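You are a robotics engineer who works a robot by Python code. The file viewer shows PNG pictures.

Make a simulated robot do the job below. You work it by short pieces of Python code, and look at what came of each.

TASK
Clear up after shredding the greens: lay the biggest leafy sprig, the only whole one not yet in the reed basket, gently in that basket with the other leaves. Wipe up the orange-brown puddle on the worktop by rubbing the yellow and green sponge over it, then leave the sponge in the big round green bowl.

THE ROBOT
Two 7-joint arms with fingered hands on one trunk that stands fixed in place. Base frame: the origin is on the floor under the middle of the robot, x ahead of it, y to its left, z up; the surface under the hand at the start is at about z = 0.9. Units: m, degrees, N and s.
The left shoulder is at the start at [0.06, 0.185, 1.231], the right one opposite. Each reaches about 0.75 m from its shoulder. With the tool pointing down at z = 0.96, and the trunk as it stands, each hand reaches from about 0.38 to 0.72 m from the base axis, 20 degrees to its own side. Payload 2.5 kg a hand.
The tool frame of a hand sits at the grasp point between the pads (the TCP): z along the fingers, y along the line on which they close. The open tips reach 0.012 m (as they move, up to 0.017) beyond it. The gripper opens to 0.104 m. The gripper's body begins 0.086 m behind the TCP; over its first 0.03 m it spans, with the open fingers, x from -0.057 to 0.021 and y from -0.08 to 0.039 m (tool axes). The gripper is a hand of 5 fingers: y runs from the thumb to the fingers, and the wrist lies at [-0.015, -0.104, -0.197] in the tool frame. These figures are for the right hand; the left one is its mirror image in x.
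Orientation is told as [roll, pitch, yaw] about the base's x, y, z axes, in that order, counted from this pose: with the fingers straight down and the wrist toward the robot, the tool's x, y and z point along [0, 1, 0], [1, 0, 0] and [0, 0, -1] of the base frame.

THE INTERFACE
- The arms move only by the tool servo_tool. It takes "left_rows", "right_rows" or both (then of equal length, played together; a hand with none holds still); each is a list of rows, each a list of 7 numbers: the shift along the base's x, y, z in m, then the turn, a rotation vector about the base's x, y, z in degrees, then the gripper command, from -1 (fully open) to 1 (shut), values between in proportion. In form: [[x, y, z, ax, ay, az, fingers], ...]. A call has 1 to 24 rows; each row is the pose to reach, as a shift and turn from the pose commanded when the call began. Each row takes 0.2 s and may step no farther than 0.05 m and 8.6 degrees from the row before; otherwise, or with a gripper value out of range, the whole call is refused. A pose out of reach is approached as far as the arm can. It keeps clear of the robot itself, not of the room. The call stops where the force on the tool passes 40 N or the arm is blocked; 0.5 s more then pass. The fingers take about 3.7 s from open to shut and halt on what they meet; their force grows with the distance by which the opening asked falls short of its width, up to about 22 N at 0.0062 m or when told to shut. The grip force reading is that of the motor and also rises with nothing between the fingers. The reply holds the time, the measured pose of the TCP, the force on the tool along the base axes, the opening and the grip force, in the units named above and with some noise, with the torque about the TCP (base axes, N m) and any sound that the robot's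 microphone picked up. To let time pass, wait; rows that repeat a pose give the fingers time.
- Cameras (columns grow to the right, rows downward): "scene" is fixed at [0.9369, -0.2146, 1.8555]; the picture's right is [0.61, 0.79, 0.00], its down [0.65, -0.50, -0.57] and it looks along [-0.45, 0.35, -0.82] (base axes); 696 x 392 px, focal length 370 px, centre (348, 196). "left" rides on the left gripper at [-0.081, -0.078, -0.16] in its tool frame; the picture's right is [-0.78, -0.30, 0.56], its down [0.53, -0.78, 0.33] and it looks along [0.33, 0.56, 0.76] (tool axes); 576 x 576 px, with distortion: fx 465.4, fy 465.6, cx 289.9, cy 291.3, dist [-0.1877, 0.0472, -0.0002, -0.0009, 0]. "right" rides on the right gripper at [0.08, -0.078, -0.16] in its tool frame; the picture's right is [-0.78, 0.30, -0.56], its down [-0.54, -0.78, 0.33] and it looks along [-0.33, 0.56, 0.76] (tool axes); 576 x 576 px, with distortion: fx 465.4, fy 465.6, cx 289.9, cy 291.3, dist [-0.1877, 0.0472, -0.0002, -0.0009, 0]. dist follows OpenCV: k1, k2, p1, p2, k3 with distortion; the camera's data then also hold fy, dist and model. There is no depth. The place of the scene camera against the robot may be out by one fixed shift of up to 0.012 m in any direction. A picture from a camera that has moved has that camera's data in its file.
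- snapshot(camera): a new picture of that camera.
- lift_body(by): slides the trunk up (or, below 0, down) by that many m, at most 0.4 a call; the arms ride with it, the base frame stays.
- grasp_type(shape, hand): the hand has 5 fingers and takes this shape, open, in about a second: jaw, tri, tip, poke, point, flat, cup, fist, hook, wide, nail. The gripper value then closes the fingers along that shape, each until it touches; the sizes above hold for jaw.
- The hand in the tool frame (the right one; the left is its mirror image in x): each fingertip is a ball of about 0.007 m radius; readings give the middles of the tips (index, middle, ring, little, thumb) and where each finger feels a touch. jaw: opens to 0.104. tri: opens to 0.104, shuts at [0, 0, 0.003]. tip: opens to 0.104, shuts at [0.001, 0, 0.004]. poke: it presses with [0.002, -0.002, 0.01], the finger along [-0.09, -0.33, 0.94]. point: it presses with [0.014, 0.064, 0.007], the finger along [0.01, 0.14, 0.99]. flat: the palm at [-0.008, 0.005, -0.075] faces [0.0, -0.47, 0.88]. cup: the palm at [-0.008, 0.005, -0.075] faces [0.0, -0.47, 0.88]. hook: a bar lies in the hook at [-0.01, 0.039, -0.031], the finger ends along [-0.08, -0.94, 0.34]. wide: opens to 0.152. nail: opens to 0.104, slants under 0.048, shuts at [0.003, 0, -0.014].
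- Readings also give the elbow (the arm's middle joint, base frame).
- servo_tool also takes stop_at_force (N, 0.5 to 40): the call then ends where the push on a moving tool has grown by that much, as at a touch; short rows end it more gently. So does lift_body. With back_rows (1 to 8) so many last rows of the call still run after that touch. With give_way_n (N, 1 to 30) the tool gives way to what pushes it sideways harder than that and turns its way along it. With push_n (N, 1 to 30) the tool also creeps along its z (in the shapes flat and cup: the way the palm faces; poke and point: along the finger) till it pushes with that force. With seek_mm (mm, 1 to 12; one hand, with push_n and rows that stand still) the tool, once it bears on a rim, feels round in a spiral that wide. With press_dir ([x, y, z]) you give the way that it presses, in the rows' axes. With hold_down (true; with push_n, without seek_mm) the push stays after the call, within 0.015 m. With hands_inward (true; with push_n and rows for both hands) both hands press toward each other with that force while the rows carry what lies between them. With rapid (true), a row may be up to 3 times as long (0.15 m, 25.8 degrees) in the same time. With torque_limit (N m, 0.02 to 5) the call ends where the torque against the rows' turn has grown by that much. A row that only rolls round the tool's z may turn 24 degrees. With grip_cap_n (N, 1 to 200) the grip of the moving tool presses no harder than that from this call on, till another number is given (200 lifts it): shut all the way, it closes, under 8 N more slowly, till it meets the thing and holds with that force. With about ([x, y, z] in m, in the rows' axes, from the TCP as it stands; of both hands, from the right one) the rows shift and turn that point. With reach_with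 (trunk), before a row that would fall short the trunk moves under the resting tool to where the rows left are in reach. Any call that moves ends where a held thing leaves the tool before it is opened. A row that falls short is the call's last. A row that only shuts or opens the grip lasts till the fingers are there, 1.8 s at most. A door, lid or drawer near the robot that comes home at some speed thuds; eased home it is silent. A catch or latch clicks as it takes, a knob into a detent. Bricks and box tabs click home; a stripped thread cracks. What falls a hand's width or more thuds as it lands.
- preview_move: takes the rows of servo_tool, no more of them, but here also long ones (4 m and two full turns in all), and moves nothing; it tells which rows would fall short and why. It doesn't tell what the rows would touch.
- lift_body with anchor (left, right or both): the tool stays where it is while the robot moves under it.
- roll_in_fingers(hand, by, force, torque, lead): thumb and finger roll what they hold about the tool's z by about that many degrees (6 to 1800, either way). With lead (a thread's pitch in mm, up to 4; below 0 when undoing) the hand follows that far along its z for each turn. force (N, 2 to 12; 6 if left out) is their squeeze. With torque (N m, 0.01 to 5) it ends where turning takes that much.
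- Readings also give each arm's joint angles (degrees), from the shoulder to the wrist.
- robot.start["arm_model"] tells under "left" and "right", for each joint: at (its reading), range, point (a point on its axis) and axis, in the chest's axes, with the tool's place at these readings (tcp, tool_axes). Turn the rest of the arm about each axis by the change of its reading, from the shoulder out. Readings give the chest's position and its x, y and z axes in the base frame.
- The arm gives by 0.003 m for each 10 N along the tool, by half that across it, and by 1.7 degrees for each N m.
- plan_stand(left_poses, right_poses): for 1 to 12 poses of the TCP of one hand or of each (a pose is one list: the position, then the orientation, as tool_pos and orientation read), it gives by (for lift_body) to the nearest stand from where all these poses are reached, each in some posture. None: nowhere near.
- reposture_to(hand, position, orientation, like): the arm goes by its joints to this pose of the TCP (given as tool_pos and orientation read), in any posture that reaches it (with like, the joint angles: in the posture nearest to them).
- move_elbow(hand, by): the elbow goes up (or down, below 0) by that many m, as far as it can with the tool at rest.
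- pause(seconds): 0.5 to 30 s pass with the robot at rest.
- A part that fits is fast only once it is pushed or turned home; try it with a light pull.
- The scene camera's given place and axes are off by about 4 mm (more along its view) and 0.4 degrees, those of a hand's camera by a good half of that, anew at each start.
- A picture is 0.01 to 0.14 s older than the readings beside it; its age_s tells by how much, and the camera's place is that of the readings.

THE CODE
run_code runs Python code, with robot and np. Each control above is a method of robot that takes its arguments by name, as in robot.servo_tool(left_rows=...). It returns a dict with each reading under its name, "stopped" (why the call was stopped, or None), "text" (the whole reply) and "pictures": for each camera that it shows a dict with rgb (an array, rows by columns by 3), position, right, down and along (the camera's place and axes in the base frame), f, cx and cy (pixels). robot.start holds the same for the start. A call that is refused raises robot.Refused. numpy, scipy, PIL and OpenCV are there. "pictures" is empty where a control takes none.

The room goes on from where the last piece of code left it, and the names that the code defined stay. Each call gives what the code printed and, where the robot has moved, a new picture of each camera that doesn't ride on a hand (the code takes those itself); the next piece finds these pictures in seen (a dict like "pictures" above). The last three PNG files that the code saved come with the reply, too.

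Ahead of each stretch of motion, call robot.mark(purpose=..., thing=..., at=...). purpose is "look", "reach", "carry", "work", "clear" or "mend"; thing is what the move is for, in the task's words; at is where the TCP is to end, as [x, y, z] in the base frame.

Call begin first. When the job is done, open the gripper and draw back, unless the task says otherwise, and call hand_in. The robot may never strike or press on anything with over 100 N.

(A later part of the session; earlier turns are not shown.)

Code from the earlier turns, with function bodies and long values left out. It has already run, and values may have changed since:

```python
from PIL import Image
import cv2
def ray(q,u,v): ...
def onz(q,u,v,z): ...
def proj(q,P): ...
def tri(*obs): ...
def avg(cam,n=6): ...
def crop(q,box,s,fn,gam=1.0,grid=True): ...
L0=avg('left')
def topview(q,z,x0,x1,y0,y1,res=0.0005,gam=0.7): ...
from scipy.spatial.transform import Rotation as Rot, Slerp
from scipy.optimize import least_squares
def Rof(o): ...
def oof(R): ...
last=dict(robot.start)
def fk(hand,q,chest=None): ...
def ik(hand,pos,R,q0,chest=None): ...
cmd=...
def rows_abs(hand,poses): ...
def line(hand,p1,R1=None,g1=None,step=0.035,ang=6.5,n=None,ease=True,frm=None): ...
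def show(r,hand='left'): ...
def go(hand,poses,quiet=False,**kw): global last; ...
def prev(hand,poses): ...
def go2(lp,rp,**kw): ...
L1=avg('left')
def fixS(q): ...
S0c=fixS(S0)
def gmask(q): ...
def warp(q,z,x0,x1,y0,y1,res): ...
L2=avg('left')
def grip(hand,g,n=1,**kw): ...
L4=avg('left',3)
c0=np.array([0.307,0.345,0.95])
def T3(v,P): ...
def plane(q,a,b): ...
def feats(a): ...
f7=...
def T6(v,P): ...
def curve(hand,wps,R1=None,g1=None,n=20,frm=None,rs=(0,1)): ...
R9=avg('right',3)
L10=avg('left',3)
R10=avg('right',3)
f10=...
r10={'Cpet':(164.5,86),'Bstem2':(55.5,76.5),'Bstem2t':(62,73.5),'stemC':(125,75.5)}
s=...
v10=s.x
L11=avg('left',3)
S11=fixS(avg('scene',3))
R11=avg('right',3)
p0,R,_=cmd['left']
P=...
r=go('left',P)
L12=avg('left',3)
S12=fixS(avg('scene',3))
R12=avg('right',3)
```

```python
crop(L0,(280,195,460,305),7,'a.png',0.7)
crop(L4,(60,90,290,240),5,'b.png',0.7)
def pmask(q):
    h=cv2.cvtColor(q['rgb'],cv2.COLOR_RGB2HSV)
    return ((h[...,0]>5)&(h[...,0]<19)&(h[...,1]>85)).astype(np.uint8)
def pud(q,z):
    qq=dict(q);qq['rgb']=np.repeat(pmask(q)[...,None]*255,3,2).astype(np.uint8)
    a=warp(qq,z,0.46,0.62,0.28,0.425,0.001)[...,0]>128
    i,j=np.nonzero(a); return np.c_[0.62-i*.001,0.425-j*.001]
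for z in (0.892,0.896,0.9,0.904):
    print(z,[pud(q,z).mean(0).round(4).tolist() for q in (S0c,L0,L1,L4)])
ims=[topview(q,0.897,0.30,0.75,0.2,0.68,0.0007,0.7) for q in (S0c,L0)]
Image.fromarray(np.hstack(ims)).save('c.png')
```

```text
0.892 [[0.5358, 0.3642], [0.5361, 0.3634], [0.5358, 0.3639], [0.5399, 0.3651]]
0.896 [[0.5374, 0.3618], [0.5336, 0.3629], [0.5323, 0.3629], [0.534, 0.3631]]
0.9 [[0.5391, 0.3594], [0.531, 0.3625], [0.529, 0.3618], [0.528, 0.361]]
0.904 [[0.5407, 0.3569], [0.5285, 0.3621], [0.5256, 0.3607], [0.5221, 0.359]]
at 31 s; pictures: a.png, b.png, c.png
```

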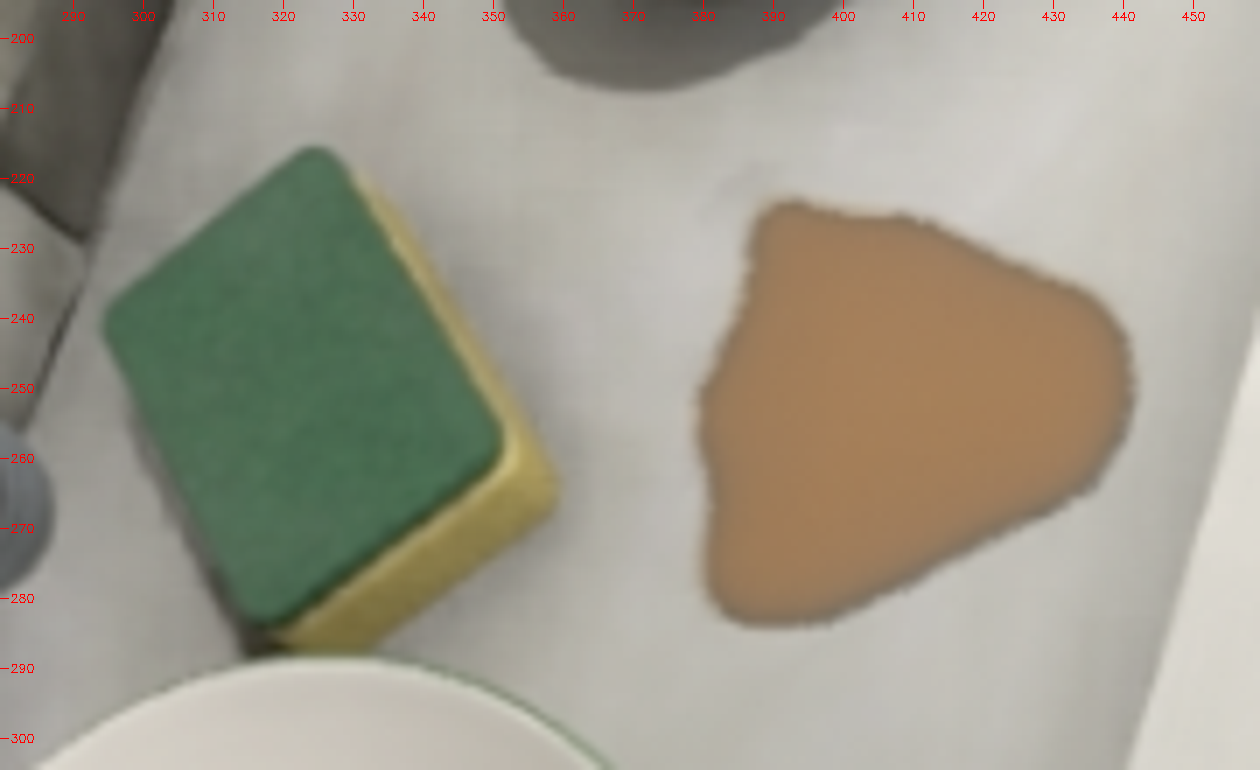

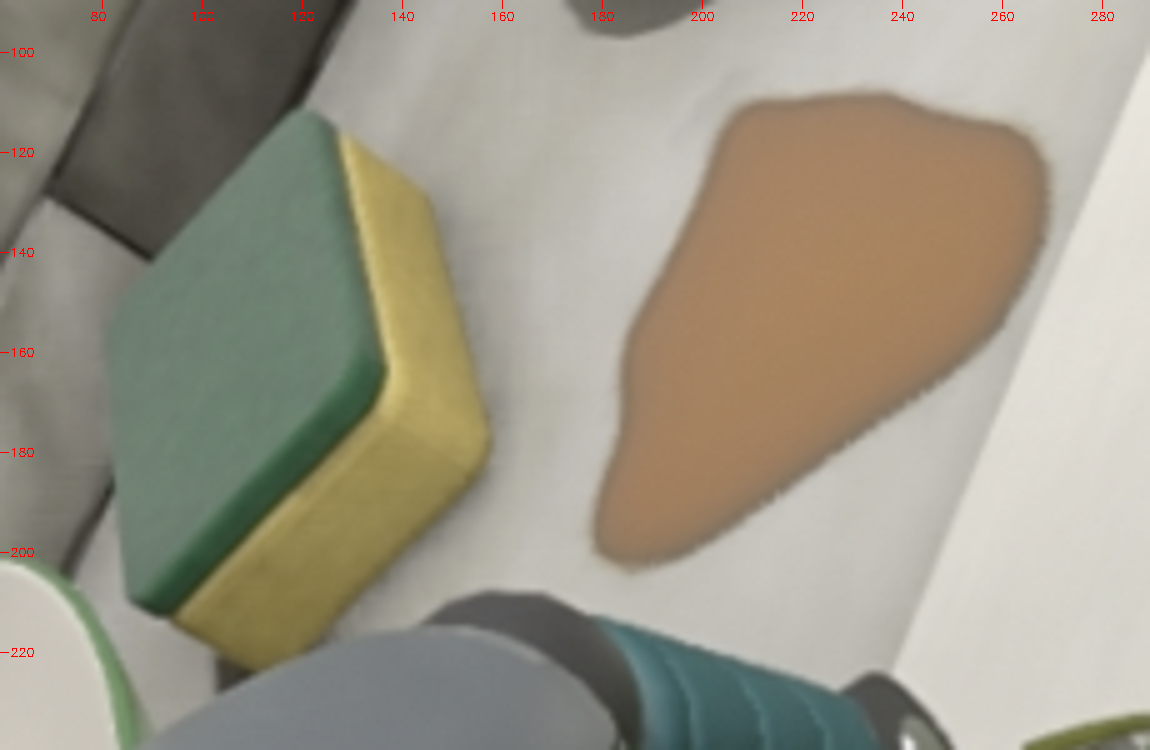

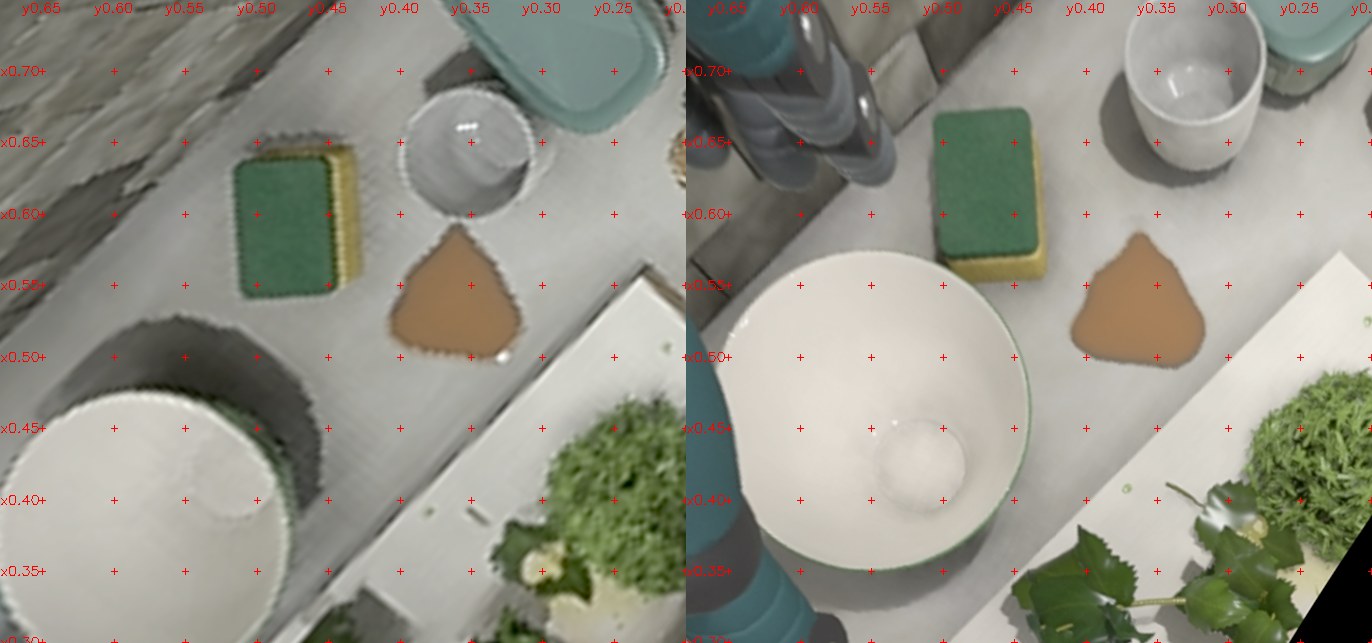

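```python
def greenmask(q):
    a=q['rgb'].astype(float); return ((a[...,1]>a[...,0]*1.1)&(a[...,1]>a[...,2]*1.08)).astype(np.uint8)
for z in (0.92,0.924,0.928):
    for q in (S0c,L0,L4):
        qq=dict(q);qq['rgb']=np.repeat(greenmask(q)[...,None]*255,3,2).astype(np.uint8)
        a=(warp(qq,z,0.53,0.68,0.41,0.52,0.0005)[...,0]>128).astype(np.uint8)
        n,lab,st,_=cv2.connectedComponentsWithStats(cv2.morphologyEx(a,cv2.MORPH_OPEN,np.ones((15,15),np.uint8)));k=1+np.argmax(st[1:,4])
        i,j=np.nonzero(lab==k); pts=np.c_[0.68-i*.0005,0.52-j*.0005].astype(np.float32)
        rc=cv2.minAreaRect(pts*1000); print(z,np.round(rc[0],1),np.round(rc[1],1),round(rc[2],1))
def fitcirc(obs,x0):
    def f(v): return [np.linalg.norm(onz(q,u,w,v[2])[:2]-v[:2])-v[3] for q,L in obs for u,w in L]
    s=least_squares(f,x0); return s.x.round(4),np.abs(s.fun).max().round(4)
print('bowl',fitcirc([(S0c,[(397.3,134),(422,116.3),(455.3,140),(428,158.5),(405,121.5),(447,125),(448,153),(407,151)]),(L0,[(326,288.5),(388,360),(310,445),(251,370),(370,310),(365,423),(275,310)])],[0.42,0.53,0.98,0.1]))
print('cup',fitcirc([(S0c,[(419,221),(434,209),(450.5,222),(436,235.7)]),(L2,[(190,70),(250,13),(263,30),(205,87),(215,32),(243,67)])],[0.65,0.32,0.95,0.045]))
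for uv in [(471.5,110),(475,150),(479,200),(483,250),(486,280)]: 
    P=onz(S0c,*uv,0.893);print('wall',P.round(3),(P[0]+P[1]).round(3))
for uv in [(303,197),(291,232),(283,256),(330,130),(360,55)]: 
    P=onz(L0,*uv,0.893);print('wallL',P.round(3),(P[0]+P[1]).round(3))
print('board edge',onz(L0,390,463.5,0.913),onz(L0,477.5,173.3,0.913))
PD=pud(L0,0.893); U=(PD[:,0]+PD[:,1])/2**.5;V=(PD[:,1]-PD[:,0])/2**.5
print(PD.min(0),PD.max(0),U.min(),U.max(),V.min(),V.max())
```

```text
0.92 [599.  464.3] [97.3 69.6] 3.0
0.92 [604.1 464.3] [98.8 66.4] 3.3
0.92 [612.1 469.2] [114.2  71.8] 3.9
0.924 [600.2 461.6] [96.8 69.1] 3.0
0.924 [600.7 463.1] [98.  65.8] 3.4
0.924 [603.6 464.6] [111.5  70.1] 3.6
0.928 [602.  458.7] [96.4 68.6] 3.2
0.928 [597.6 461.8] [96.9 65.5] 3.1
0.928 [595.  459.9] [108.5  68.4] 4.0
bowl (array([0.4207, 0.5126, 0.9812, 0.0945]), np.float64(0.0041))
cup (array([0.6597, 0.3207, 0.9532, 0.0456]), np.float64(0.0035))
wall [0.375 0.821 0.893] 1.196
wall [0.519 0.675 0.893] 1.194
wall [0.669 0.522 0.893] 1.191
wall [0.792 0.396 0.893] 1.188
wall [0.858 0.331 0.893] 1.189
wallL [0.738 0.463 0.893] 1.202
wallL [0.691 0.507 0.893] 1.198
wallL [0.659 0.536 0.893] 1.195
wallL [0.831 0.366 0.893] 1.197
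wallL [0.95  0.243 0.893] 1.193
board edge [0.29066491 0.49583033 0.913     ] [0.56320423 0.22603164 0.913     ]
[0.497 0.318] [0.59  0.411] 0.5868986283848344 0.6752869760331529 -0.1626345596729059 -0.07353910524340096
at 31 s; pictures: none, as the robot has not moved
```

```python
Rg=Rof([-18,-2,86]); G=np.array([0.610,0.463,0.915])
p0,R,g=cmd['left']
up=[(p0+np.array([-0.2,0.2,1])*d,R,g) for d in (0.008,0.022,0.04)]
P=up+curve('left',[[0.66,0.04,1.10],[0.61,0.27,1.10],[0.608,0.44,1.045],[0.610,0.463,0.995]],Rg,-0.27,n=19,frm=up[-1],rs=(0.02,0.93))
print(prev('left',P+[(G,Rg,-0.27)]))
rw=np.array(rows_abs('left',P));print(np.linalg.norm(np.diff(rw[:,:3],axis=0),axis=1).max(),np.linalg.norm(np.diff(rw[:,3:6],axis=0),axis=1).max())
q=np.array(last['left_joint angles'])
for p,R_,g_ in P+[(G,Rg,1)]:
    q,e=ik('left',np.array(p),R_,q); print(np.round(p,3),q.round(),round(e,2),fk('left',q)[2][[3,5]].round(3).tolist())
BC=np.array([0.4207,0.5126]);th=np.linspace(0,2*np.pi,180)
rim=np.c_[BC[0]+0.096*np.cos(th),BC[1]+0.096*np.sin(th),np.full(180,0.981)]
crim=np.c_[0.6597+0.047*np.cos(th),0.3207+0.047*np.sin(th),np.full(180,0.953)]
def clear(p,R,pts,ymax=0.07):
    T=(pts-p)@R; out=[]
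    for lo,hi in [((-0.024,0.0,-0.086),(0.058,ymax,0.0)),((-0.021,-0.08,-0.129),(0.057,0.039,-0.08)),((-0.02,-ymax,-0.086),(0.02,0,0.01))]:
        out.append(np.linalg.norm(np.maximum(np.maximum(np.array(lo)-T,T-np.array(hi)),0),axis=1).min())
    return np.round(out,3)
print(clear(G,Rg,rim),clear(G,Rg,crim))
```

```text
every row is in reach
left fingertips at the last pose, as now bent (base frame): [[0.62, 0.51, 0.917], [0.604, 0.51, 0.911], [0.587, 0.512, 0.91], [0.57, 0.509, 0.918], [0.608, 0.417, 0.912]]
0.03969066325172286 7.465394382808258
[ 0.689 -0.027  1.024] [ 75.   2. -59.  37.  54. -42.  23.] 0.0 [[0.327, 0.176, 1.169], [0.558, 0.066, 1.18]]
[ 0.686 -0.024  1.038] [ 76.   4. -59.  41.  53. -44.  25.] 0.0 [[0.328, 0.184, 1.172], [0.555, 0.069, 1.194]]
[ 0.683 -0.02   1.056] [ 77.   6. -59.  45.  53. -47.  26.] 0.0 [[0.329, 0.193, 1.177], [0.551, 0.073, 1.212]]
[ 0.679 -0.011  1.066] [ 77.   9. -59.  49.  53. -50.  28.] 0.0 [[0.328, 0.206, 1.177], [0.547, 0.081, 1.221]]
[0.673 0.003 1.079] [ 77.  12. -59.  56.  49. -53.  36.] 0.0 [[0.326, 0.221, 1.178], [0.537, 0.088, 1.235]]
[0.666 0.02  1.094] [ 77.  16. -58.  62.  46. -58.  43.] 0.0 [[0.323, 0.238, 1.18], [0.525, 0.096, 1.249]]
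[0.659 0.042 1.1  ] [ 77.  19. -58.  69.  43. -63.  50.] 0.0 [[0.319, 0.254, 1.178], [0.513, 0.107, 1.256]]
[0.651 0.069 1.1  ] [ 75.  23. -57.  75.  39. -67.  57.] 0.0 [[0.312, 0.272, 1.174], [0.5, 0.12, 1.257]]
[0.642 0.101 1.1  ] [ 74.  27. -57.  80.  37. -72.  63.] 0.0 [[0.304, 0.291, 1.17], [0.488, 0.136, 1.258]]
[0.632 0.136 1.1  ] [ 73.  32. -55.  85.  35. -76.  69.] 0.0 [[0.294, 0.309, 1.168], [0.476, 0.155, 1.259]]
[0.623 0.173 1.1  ] [ 71.  36. -54.  88.  34. -80.  73.] 0.0 [[0.284, 0.326, 1.167], [0.468, 0.175, 1.261]]
[0.616 0.211 1.1  ] [ 71.  39. -53.  89.  33. -84.  77.] 0.0 [[0.274, 0.34, 1.168], [0.463, 0.196, 1.263]]
[0.611 0.25  1.1  ] [ 70.  42. -52.  89.  32. -86.  81.] 0.0 [[0.267, 0.35, 1.17], [0.463, 0.218, 1.265]]
[0.61  0.287 1.099] [ 71.  43. -51.  86.  31. -88.  83.] 0.0 [[0.262, 0.356, 1.172], [0.469, 0.239, 1.267]]
[0.609 0.326 1.094] [ 71.  45. -51.  82.  30. -89.  85.] 0.0 [[0.259, 0.361, 1.174], [0.477, 0.264, 1.263]]
[0.609 0.364 1.084] [ 71.  45. -50.  76.  29. -88.  87.] 0.0 [[0.256, 0.363, 1.174], [0.487, 0.289, 1.256]]
[0.608 0.397 1.071] [ 71.  45. -50.  70.  28. -87.  88.] 0.0 [[0.257, 0.362, 1.174], [0.498, 0.311, 1.245]]
[0.608 0.423 1.058] [ 71.  44. -51.  63.  26. -86.  90.] 0.0 [[0.262, 0.357, 1.174], [0.508, 0.328, 1.234]]
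[0.608 0.441 1.044] [ 72.  42. -51.  56.  24. -85.  92.] 0.0 [[0.268, 0.35, 1.174], [0.519, 0.339, 1.223]]
[0.609 0.452 1.027] [ 71.  40. -52.  51.  23. -83.  94.] 0.0 [[0.272, 0.343, 1.171], [0.526, 0.346, 1.206]]
[0.609 0.459 1.009] [ 70.  40. -52.  48.  23. -79.  94.] 0.0 [[0.272, 0.342, 1.166], [0.527, 0.354, 1.188]]
[0.61  0.463 0.995] [ 69.  39. -52.  46.  23. -77.  95.] 0.0 [[0.273, 0.339, 1.161], [0.527, 0.358, 1.174]]
[0.61  0.463 0.915] [ 64.  33. -53.  33.  21. -64.  98.] 0.0 [[0.278, 0.317, 1.136], [0.527, 0.358, 1.094]]
[0.015 0.015 0.057] [0.098 0.056 0.037]
at 31 s; pictures: scene
```

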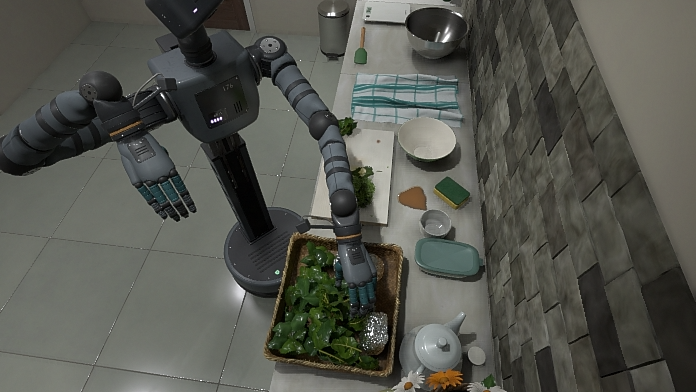

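```python
robot.mark(purpose='reach',thing='yellow and green sponge',at=G.tolist())
r=go('left',P)
L13=avg('left',3);S13=fixS(avg('scene',4));R13=avg('right',3)
crop(L13,(0,0,576,576),2,'a.png',0.7)
crop(S13,(255,90,505,385),4,'b.png',0.7)
crop(R13,(0,0,280,280),4,'c.png',0.6)
```

```text
stopped None t 36.2 {'tool_pos': [0.6102, 0.4632, 0.9975], 'orientation': [-18.1, -1.8, 86.0], 'ft_force': [0.7, 0.7, 0.4], 'torque': [0.03, -0.05, 0.0], 'gripper_width': 0.0967, 'grip_force': 0.0, 'shape': 'wide', 'fingertips': [[-0.0068, 0.055, 0.0044], [0.0114, 0.0556, 0.0039], [0.0269, 0.0566, 0.0015], [0.0427, 0.0524, -0.0167], [-0.0002, -0.056, 0.0034]], 'joint angles': [68.6, 39.3, -50.9, 47.4, 22.3, -78.2, 94.6], 'elbow': [0.2679, 0.3434, 1.1601], "joints allow a turn about the tool's z of": [70.0, -10.0]} chest [0.005, -0.0007, 1.2284]
at 36 s; pictures: scene, a.png, b.png, c.png
```

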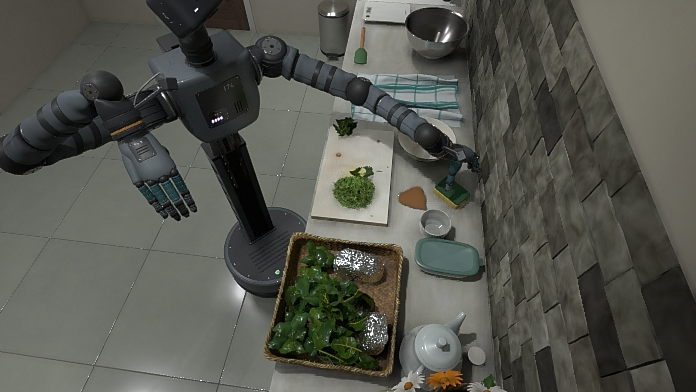

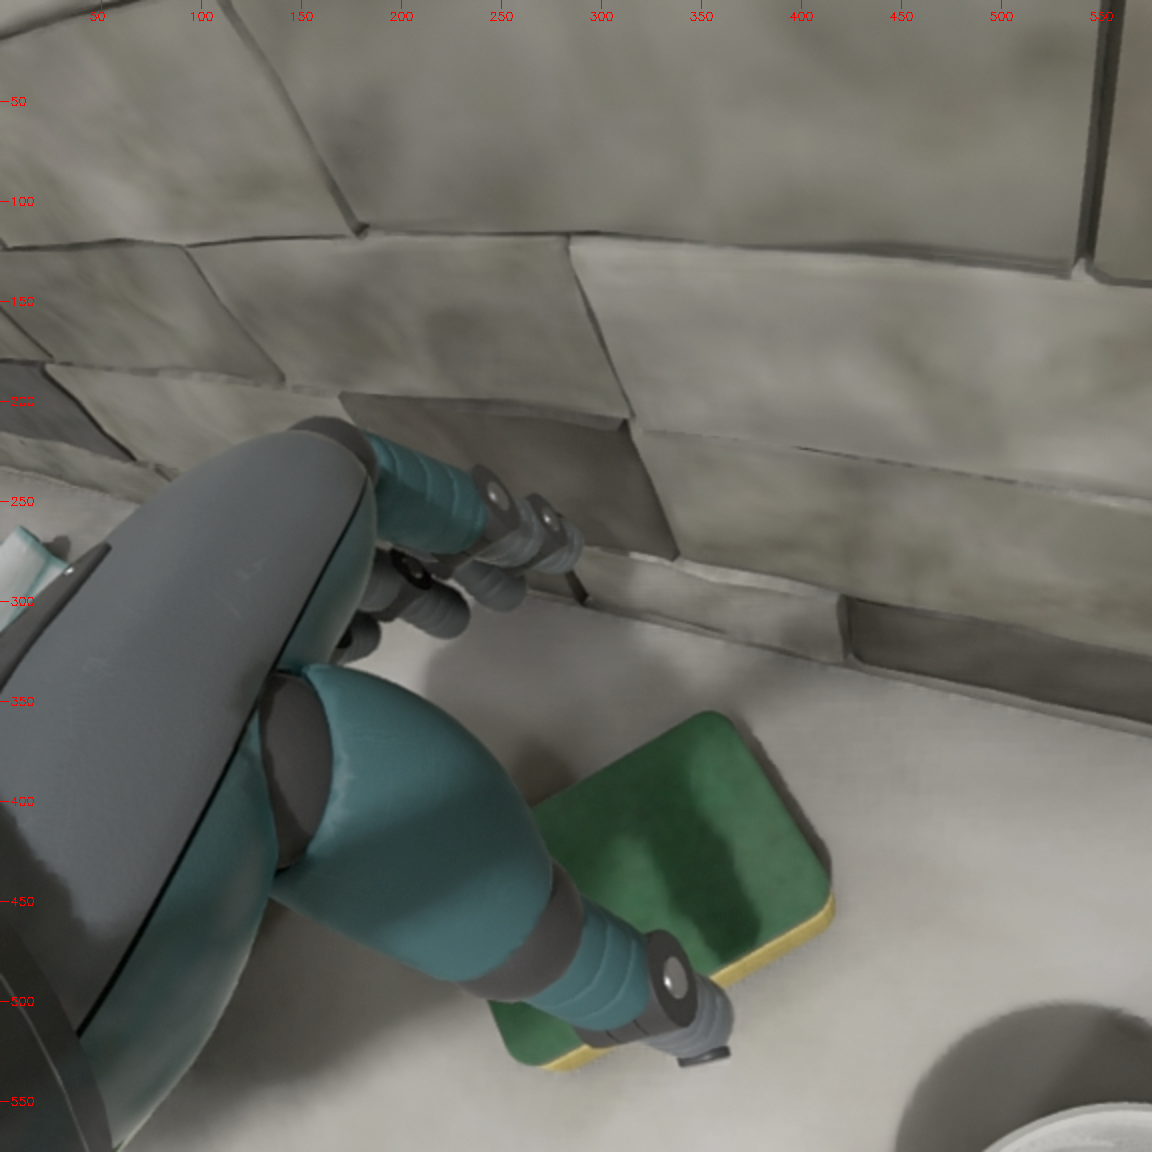

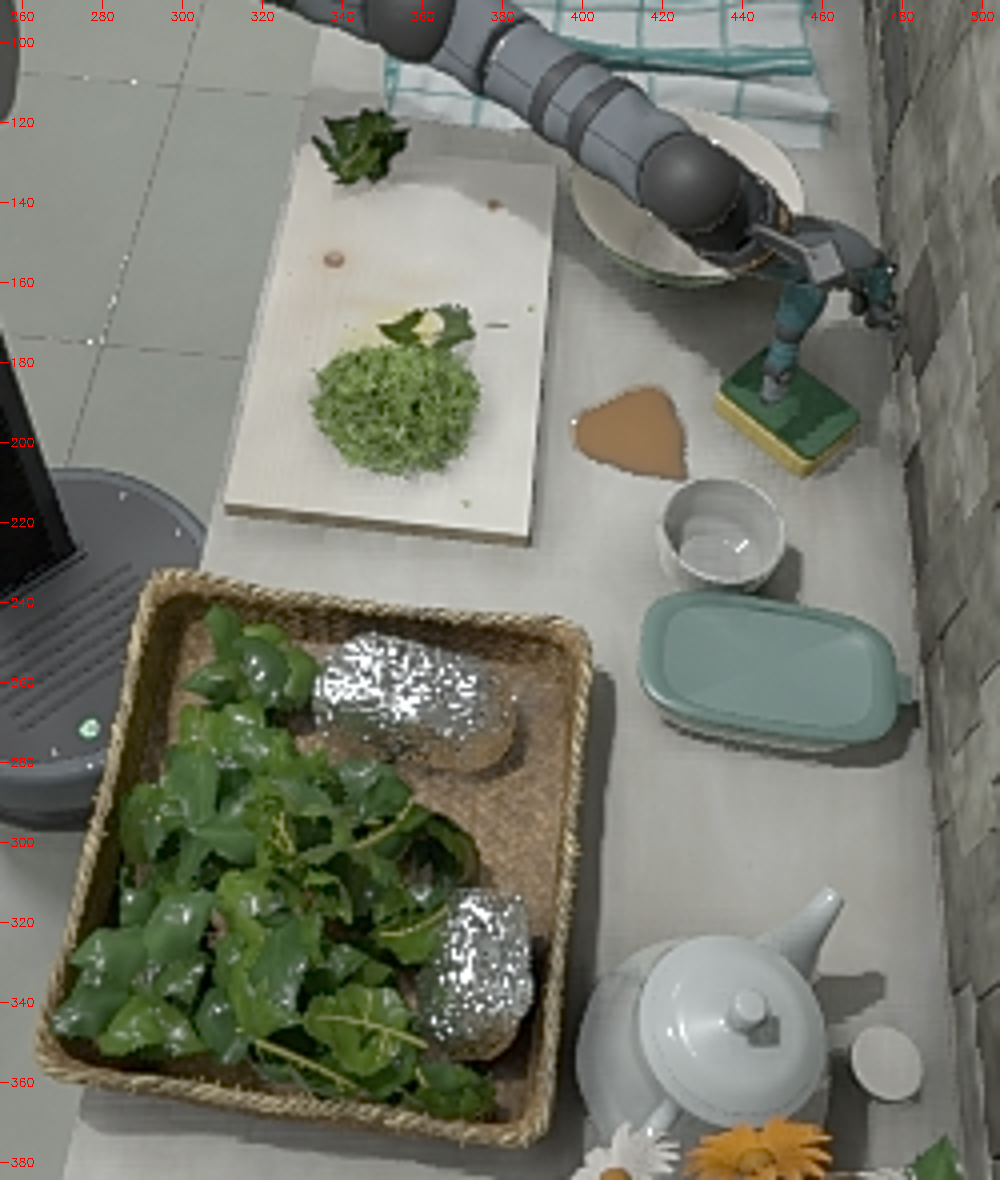

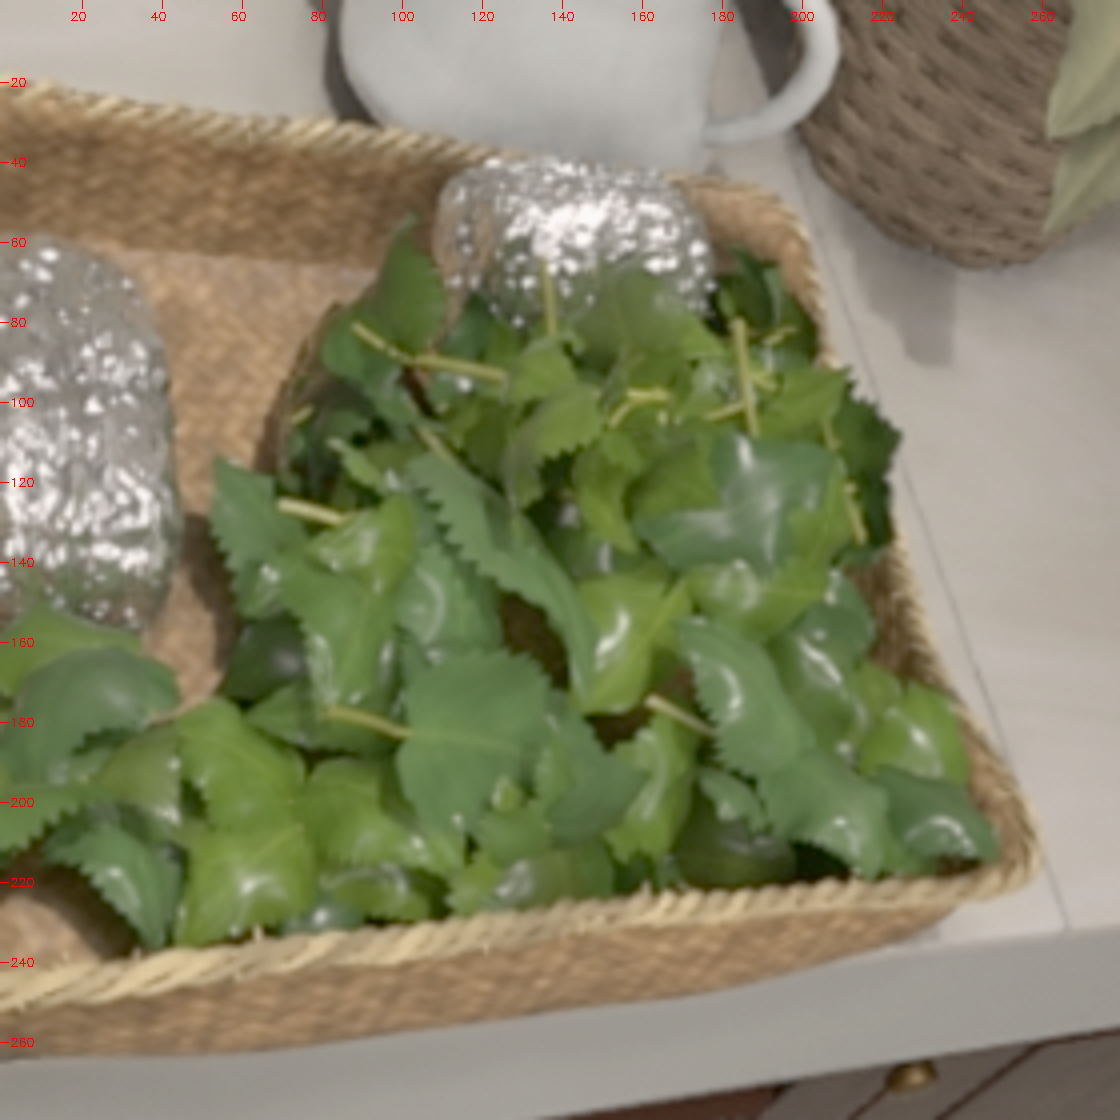

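```python
for z in (0.922,0.925,0.928):
    print(z,[onz(L13,*uv,z)[:2].round(4).tolist() for uv in [(270,400),(340,361),(372,367),(408,423),(400,461),(360,484),(275,530),(248,512)]])
def rect(c,a,z,hx=0.0485,hy=0.033):
    Rz=Rot.from_euler('z',a,degrees=True).as_matrix()
    return np.array([np.array([c[0],c[1],z])+Rz@[sx*hx,sy*hy,0] for sx,sy in((1,1),(1,-1),(-1,-1),(-1,1))])
a=cv2.resize(L13['rgb'],None,fx=2,fy=2)
for z in (0.925,0.893): cv2.polylines(a,[(proj(L13,rect((0.6005,0.4625),3.2,z))*2+.5).round().astype(np.int32)],True,(255,0,0),1)
Image.fromarray(a).save('a.png')
```

```text
0.922 [[0.5803, 0.4954], [0.6277, 0.4977], [0.6426, 0.4851], [0.6454, 0.4466], [0.6324, 0.4305], [0.6085, 0.4289], [0.5574, 0.4256], [0.5464, 0.4404]]
0.925 [[0.5809, 0.494], [0.6277, 0.4963], [0.6424, 0.4838], [0.6452, 0.4458], [0.6324, 0.4299], [0.6088, 0.4283], [0.5583, 0.4251], [0.5474, 0.4396]]
0.928 [[0.5815, 0.4925], [0.6277, 0.4949], [0.6423, 0.4825], [0.6451, 0.445], [0.6324, 0.4292], [0.609, 0.4277], [0.5592, 0.4245], [0.5484, 0.4389]]
at 36 s; pictures: a.png
```

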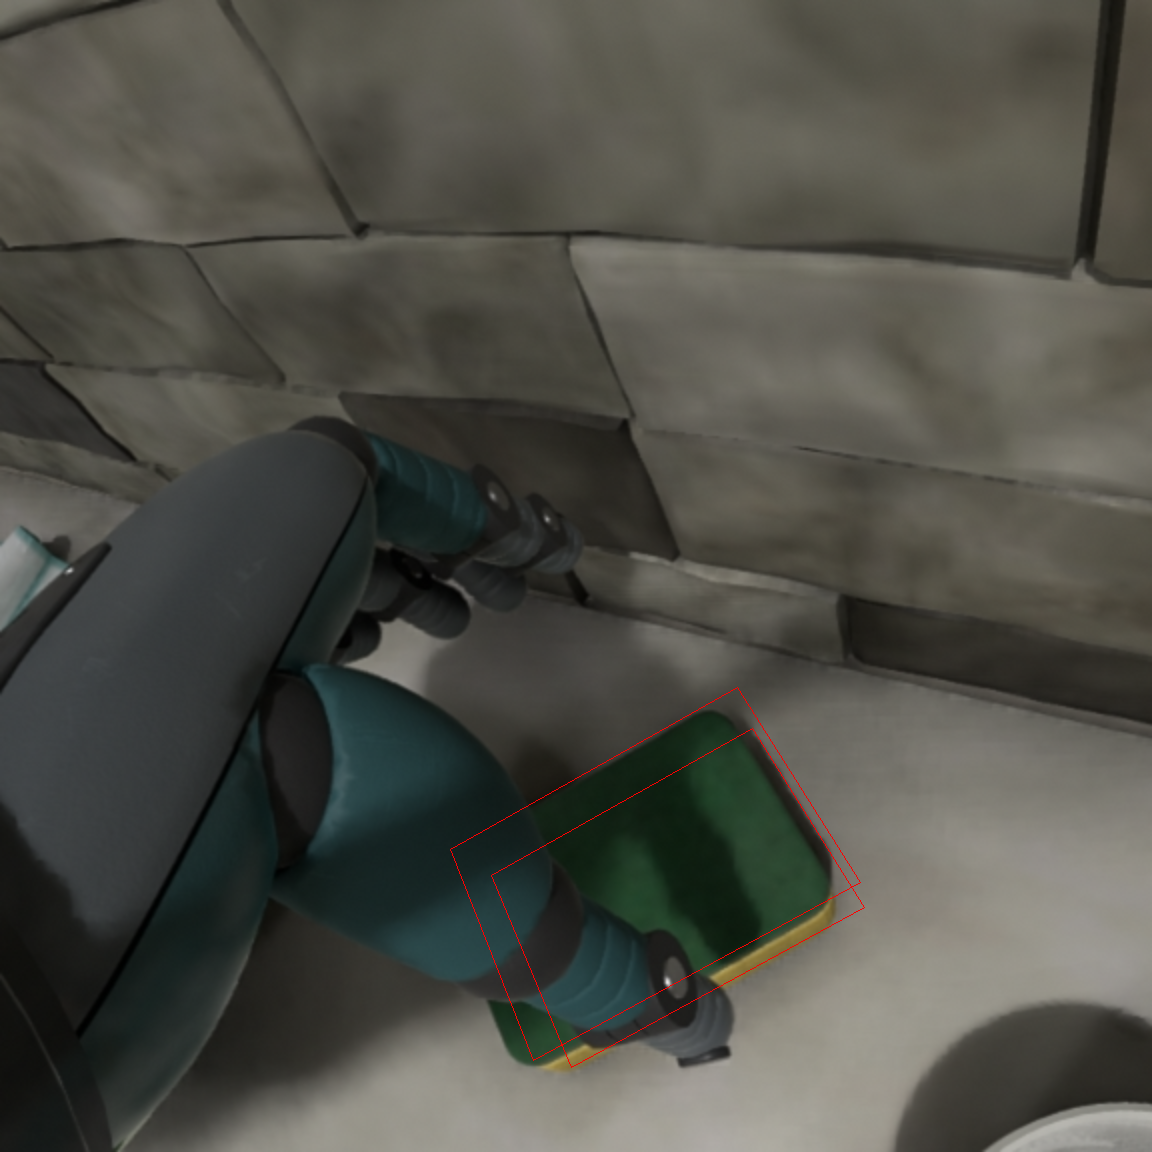

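```python
G=np.array([0.607,0.4615,0.915]);Rg=Rof([-18,-1,88])
robot.mark(purpose='reach',thing='yellow and green sponge',at=G.tolist())
print(prev('left',[(G+[0,0,0.025],Rg,-0.2),(G,Rg,-0.2)]))
r=go('left',line('left',G+[0,0,0.02],Rg,-0.2,n=5))
if not r['stopped']:
    r=go('left',line('left',G,Rg,-0.15,n=4,ease=False),stop_at_force=4)
L14=avg('left',3);S14=fixS(avg('scene',4))
crop(L14,(0,0,576,576),2,'a.png',0.7)
crop(S14,(380,105,500,250),8,'b.png',0.7)
```

```text
every row is in reach
left fingertips at the last pose, as now bent (base frame): [[0.617, 0.517, 0.916], [0.6, 0.517, 0.911], [0.584, 0.519, 0.909], [0.564, 0.515, 0.921], [0.606, 0.406, 0.913]]
stopped None t 37.6 {'tool_pos': [0.608, 0.4622, 0.9358], 'orientation': [-17.9, -1.1, 87.9], 'ft_force': [0.3, -0.7, 0.3], 'torque': [0.02, 0.01, 0.02], 'gripper_width': 0.0907, 'grip_force': 0.1, 'shape': 'wide', 'fingertips': [[-0.0058, 0.0519, 0.0043], [0.0109, 0.0528, 0.0039], [0.026, 0.0534, -0.0011], [0.0427, 0.0535, -0.0167], [0.0004, -0.054, 0.0026]], 'joint angles': [64.6, 36.2, -53.8, 40.2, 22.2, -70.9, 100.0], 'elbow': [0.2688, 0.3306, 1.1416], "joints allow a turn about the tool's z of": [70.0, -10.0]} chest [0.005, -0.0007, 1.2287]
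stopped None t 38.8 {'tool_pos': [0.6068, 0.4625, 0.9166], 'orientation': [-17.9, -1.1, 87.9], 'ft_force': [-1.1, 0.0, -0.4], 'torque': [-0.02, -0.01, -0.06], 'gripper_width': 0.0881, 'grip_force': 0.2, 'shape': 'wide', 'fingertips': [[-0.0064, 0.0504, 0.0042], [0.0112, 0.051, 0.0038], [0.0268, 0.0516, 0.0002], [0.0424, 0.0472, -0.0157], [-0.0001, -0.0503, 0.0031]], 'joint angles': [63.5, 34.4, -53.9, 36.6, 21.4, -67.7, 100.8], 'elbow': [0.2723, 0.3256, 1.1354], "joints allow a turn about the tool's z of": [70.0, 0.0]} chest [0.0051, -0.0008, 1.2287]
at 39 s; pictures: scene, a.png, b.png
```

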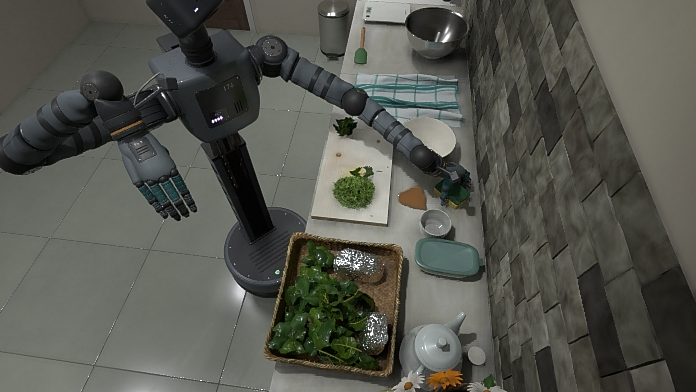

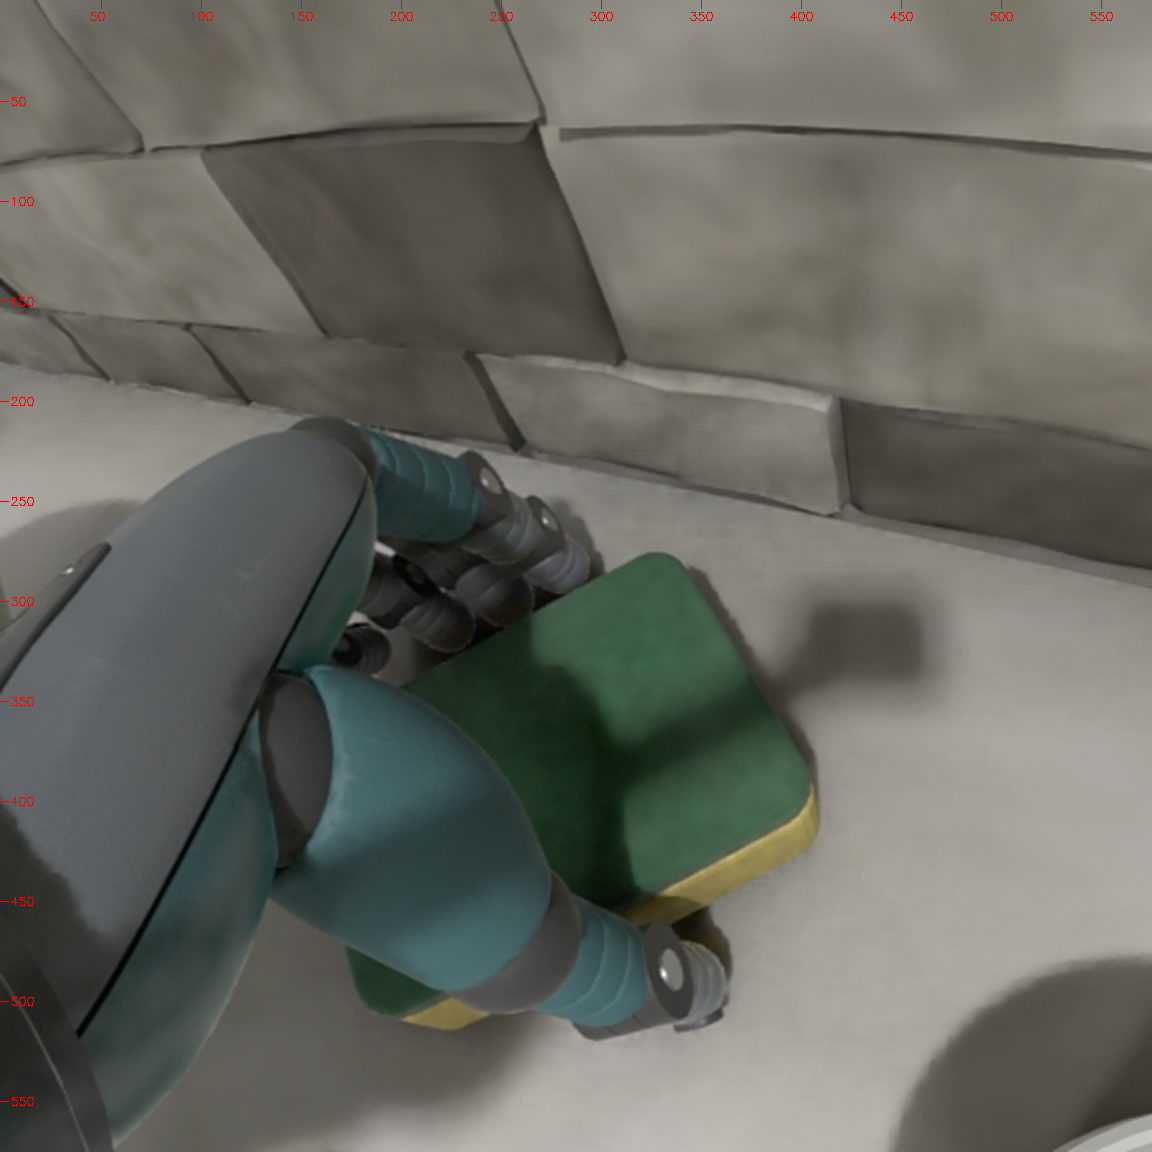

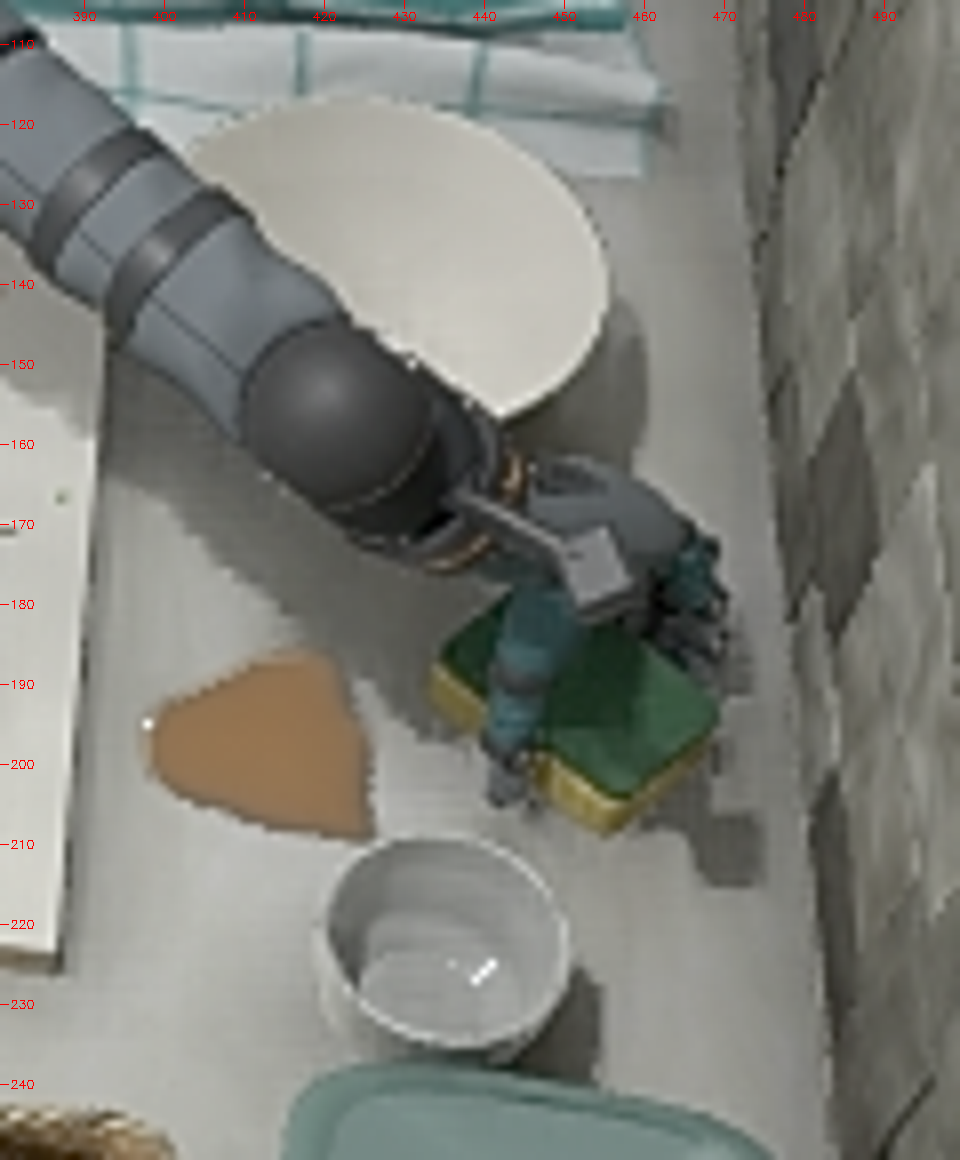

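```python
r=grip('left',1.0,1,grip_cap_n=15)
if r['left_grip_force']<8:
    r=robot.pause(seconds=0.6); show(r); last.update({k:v for k,v in r.items() if k!='pictures'})
L15=avg('left',3);S15=fixS(avg('scene',4))
crop(L15,(0,0,576,576),2,'a.png',0.7)
crop(S15,(380,105,500,250),8,'b.png',0.7)
```

```text
stopped None t 43.3 {'tool_pos': [0.6069, 0.4622, 0.9184], 'orientation': [-17.9, -1.3, 87.9], 'ft_force': [-0.3, 1.6, 3.3], 'mean force': [-0.08, 0.57, 0.97], 'torque': [0.04, 0.09, -0.05], 'gripper_width': 0.0149, 'grip_force': 15.3, 'shape': 'wide', 'fingertips': [[-0.0041, 0.0022, 0.0038], [0.0099, 0.0002, 0.0047], [0.0287, 0.0029, 0.0013], [0.0428, 0.0403, -0.012], [-0.0024, -0.0353, 0.0036]], 'touch': [None, None, [0.0316, 0.0012, 0.0084], None, None], 'joint angles': [63.7, 34.4, -53.9, 36.4, 21.3, -67.8, 100.5], 'elbow': [0.2735, 0.3252, 1.1331], "joints allow a turn about the tool's z of": [70.0, 0.0]} chest [0.0035, -0.0, 1.2289]
at 44 s; pictures: scene, a.png, b.png
```

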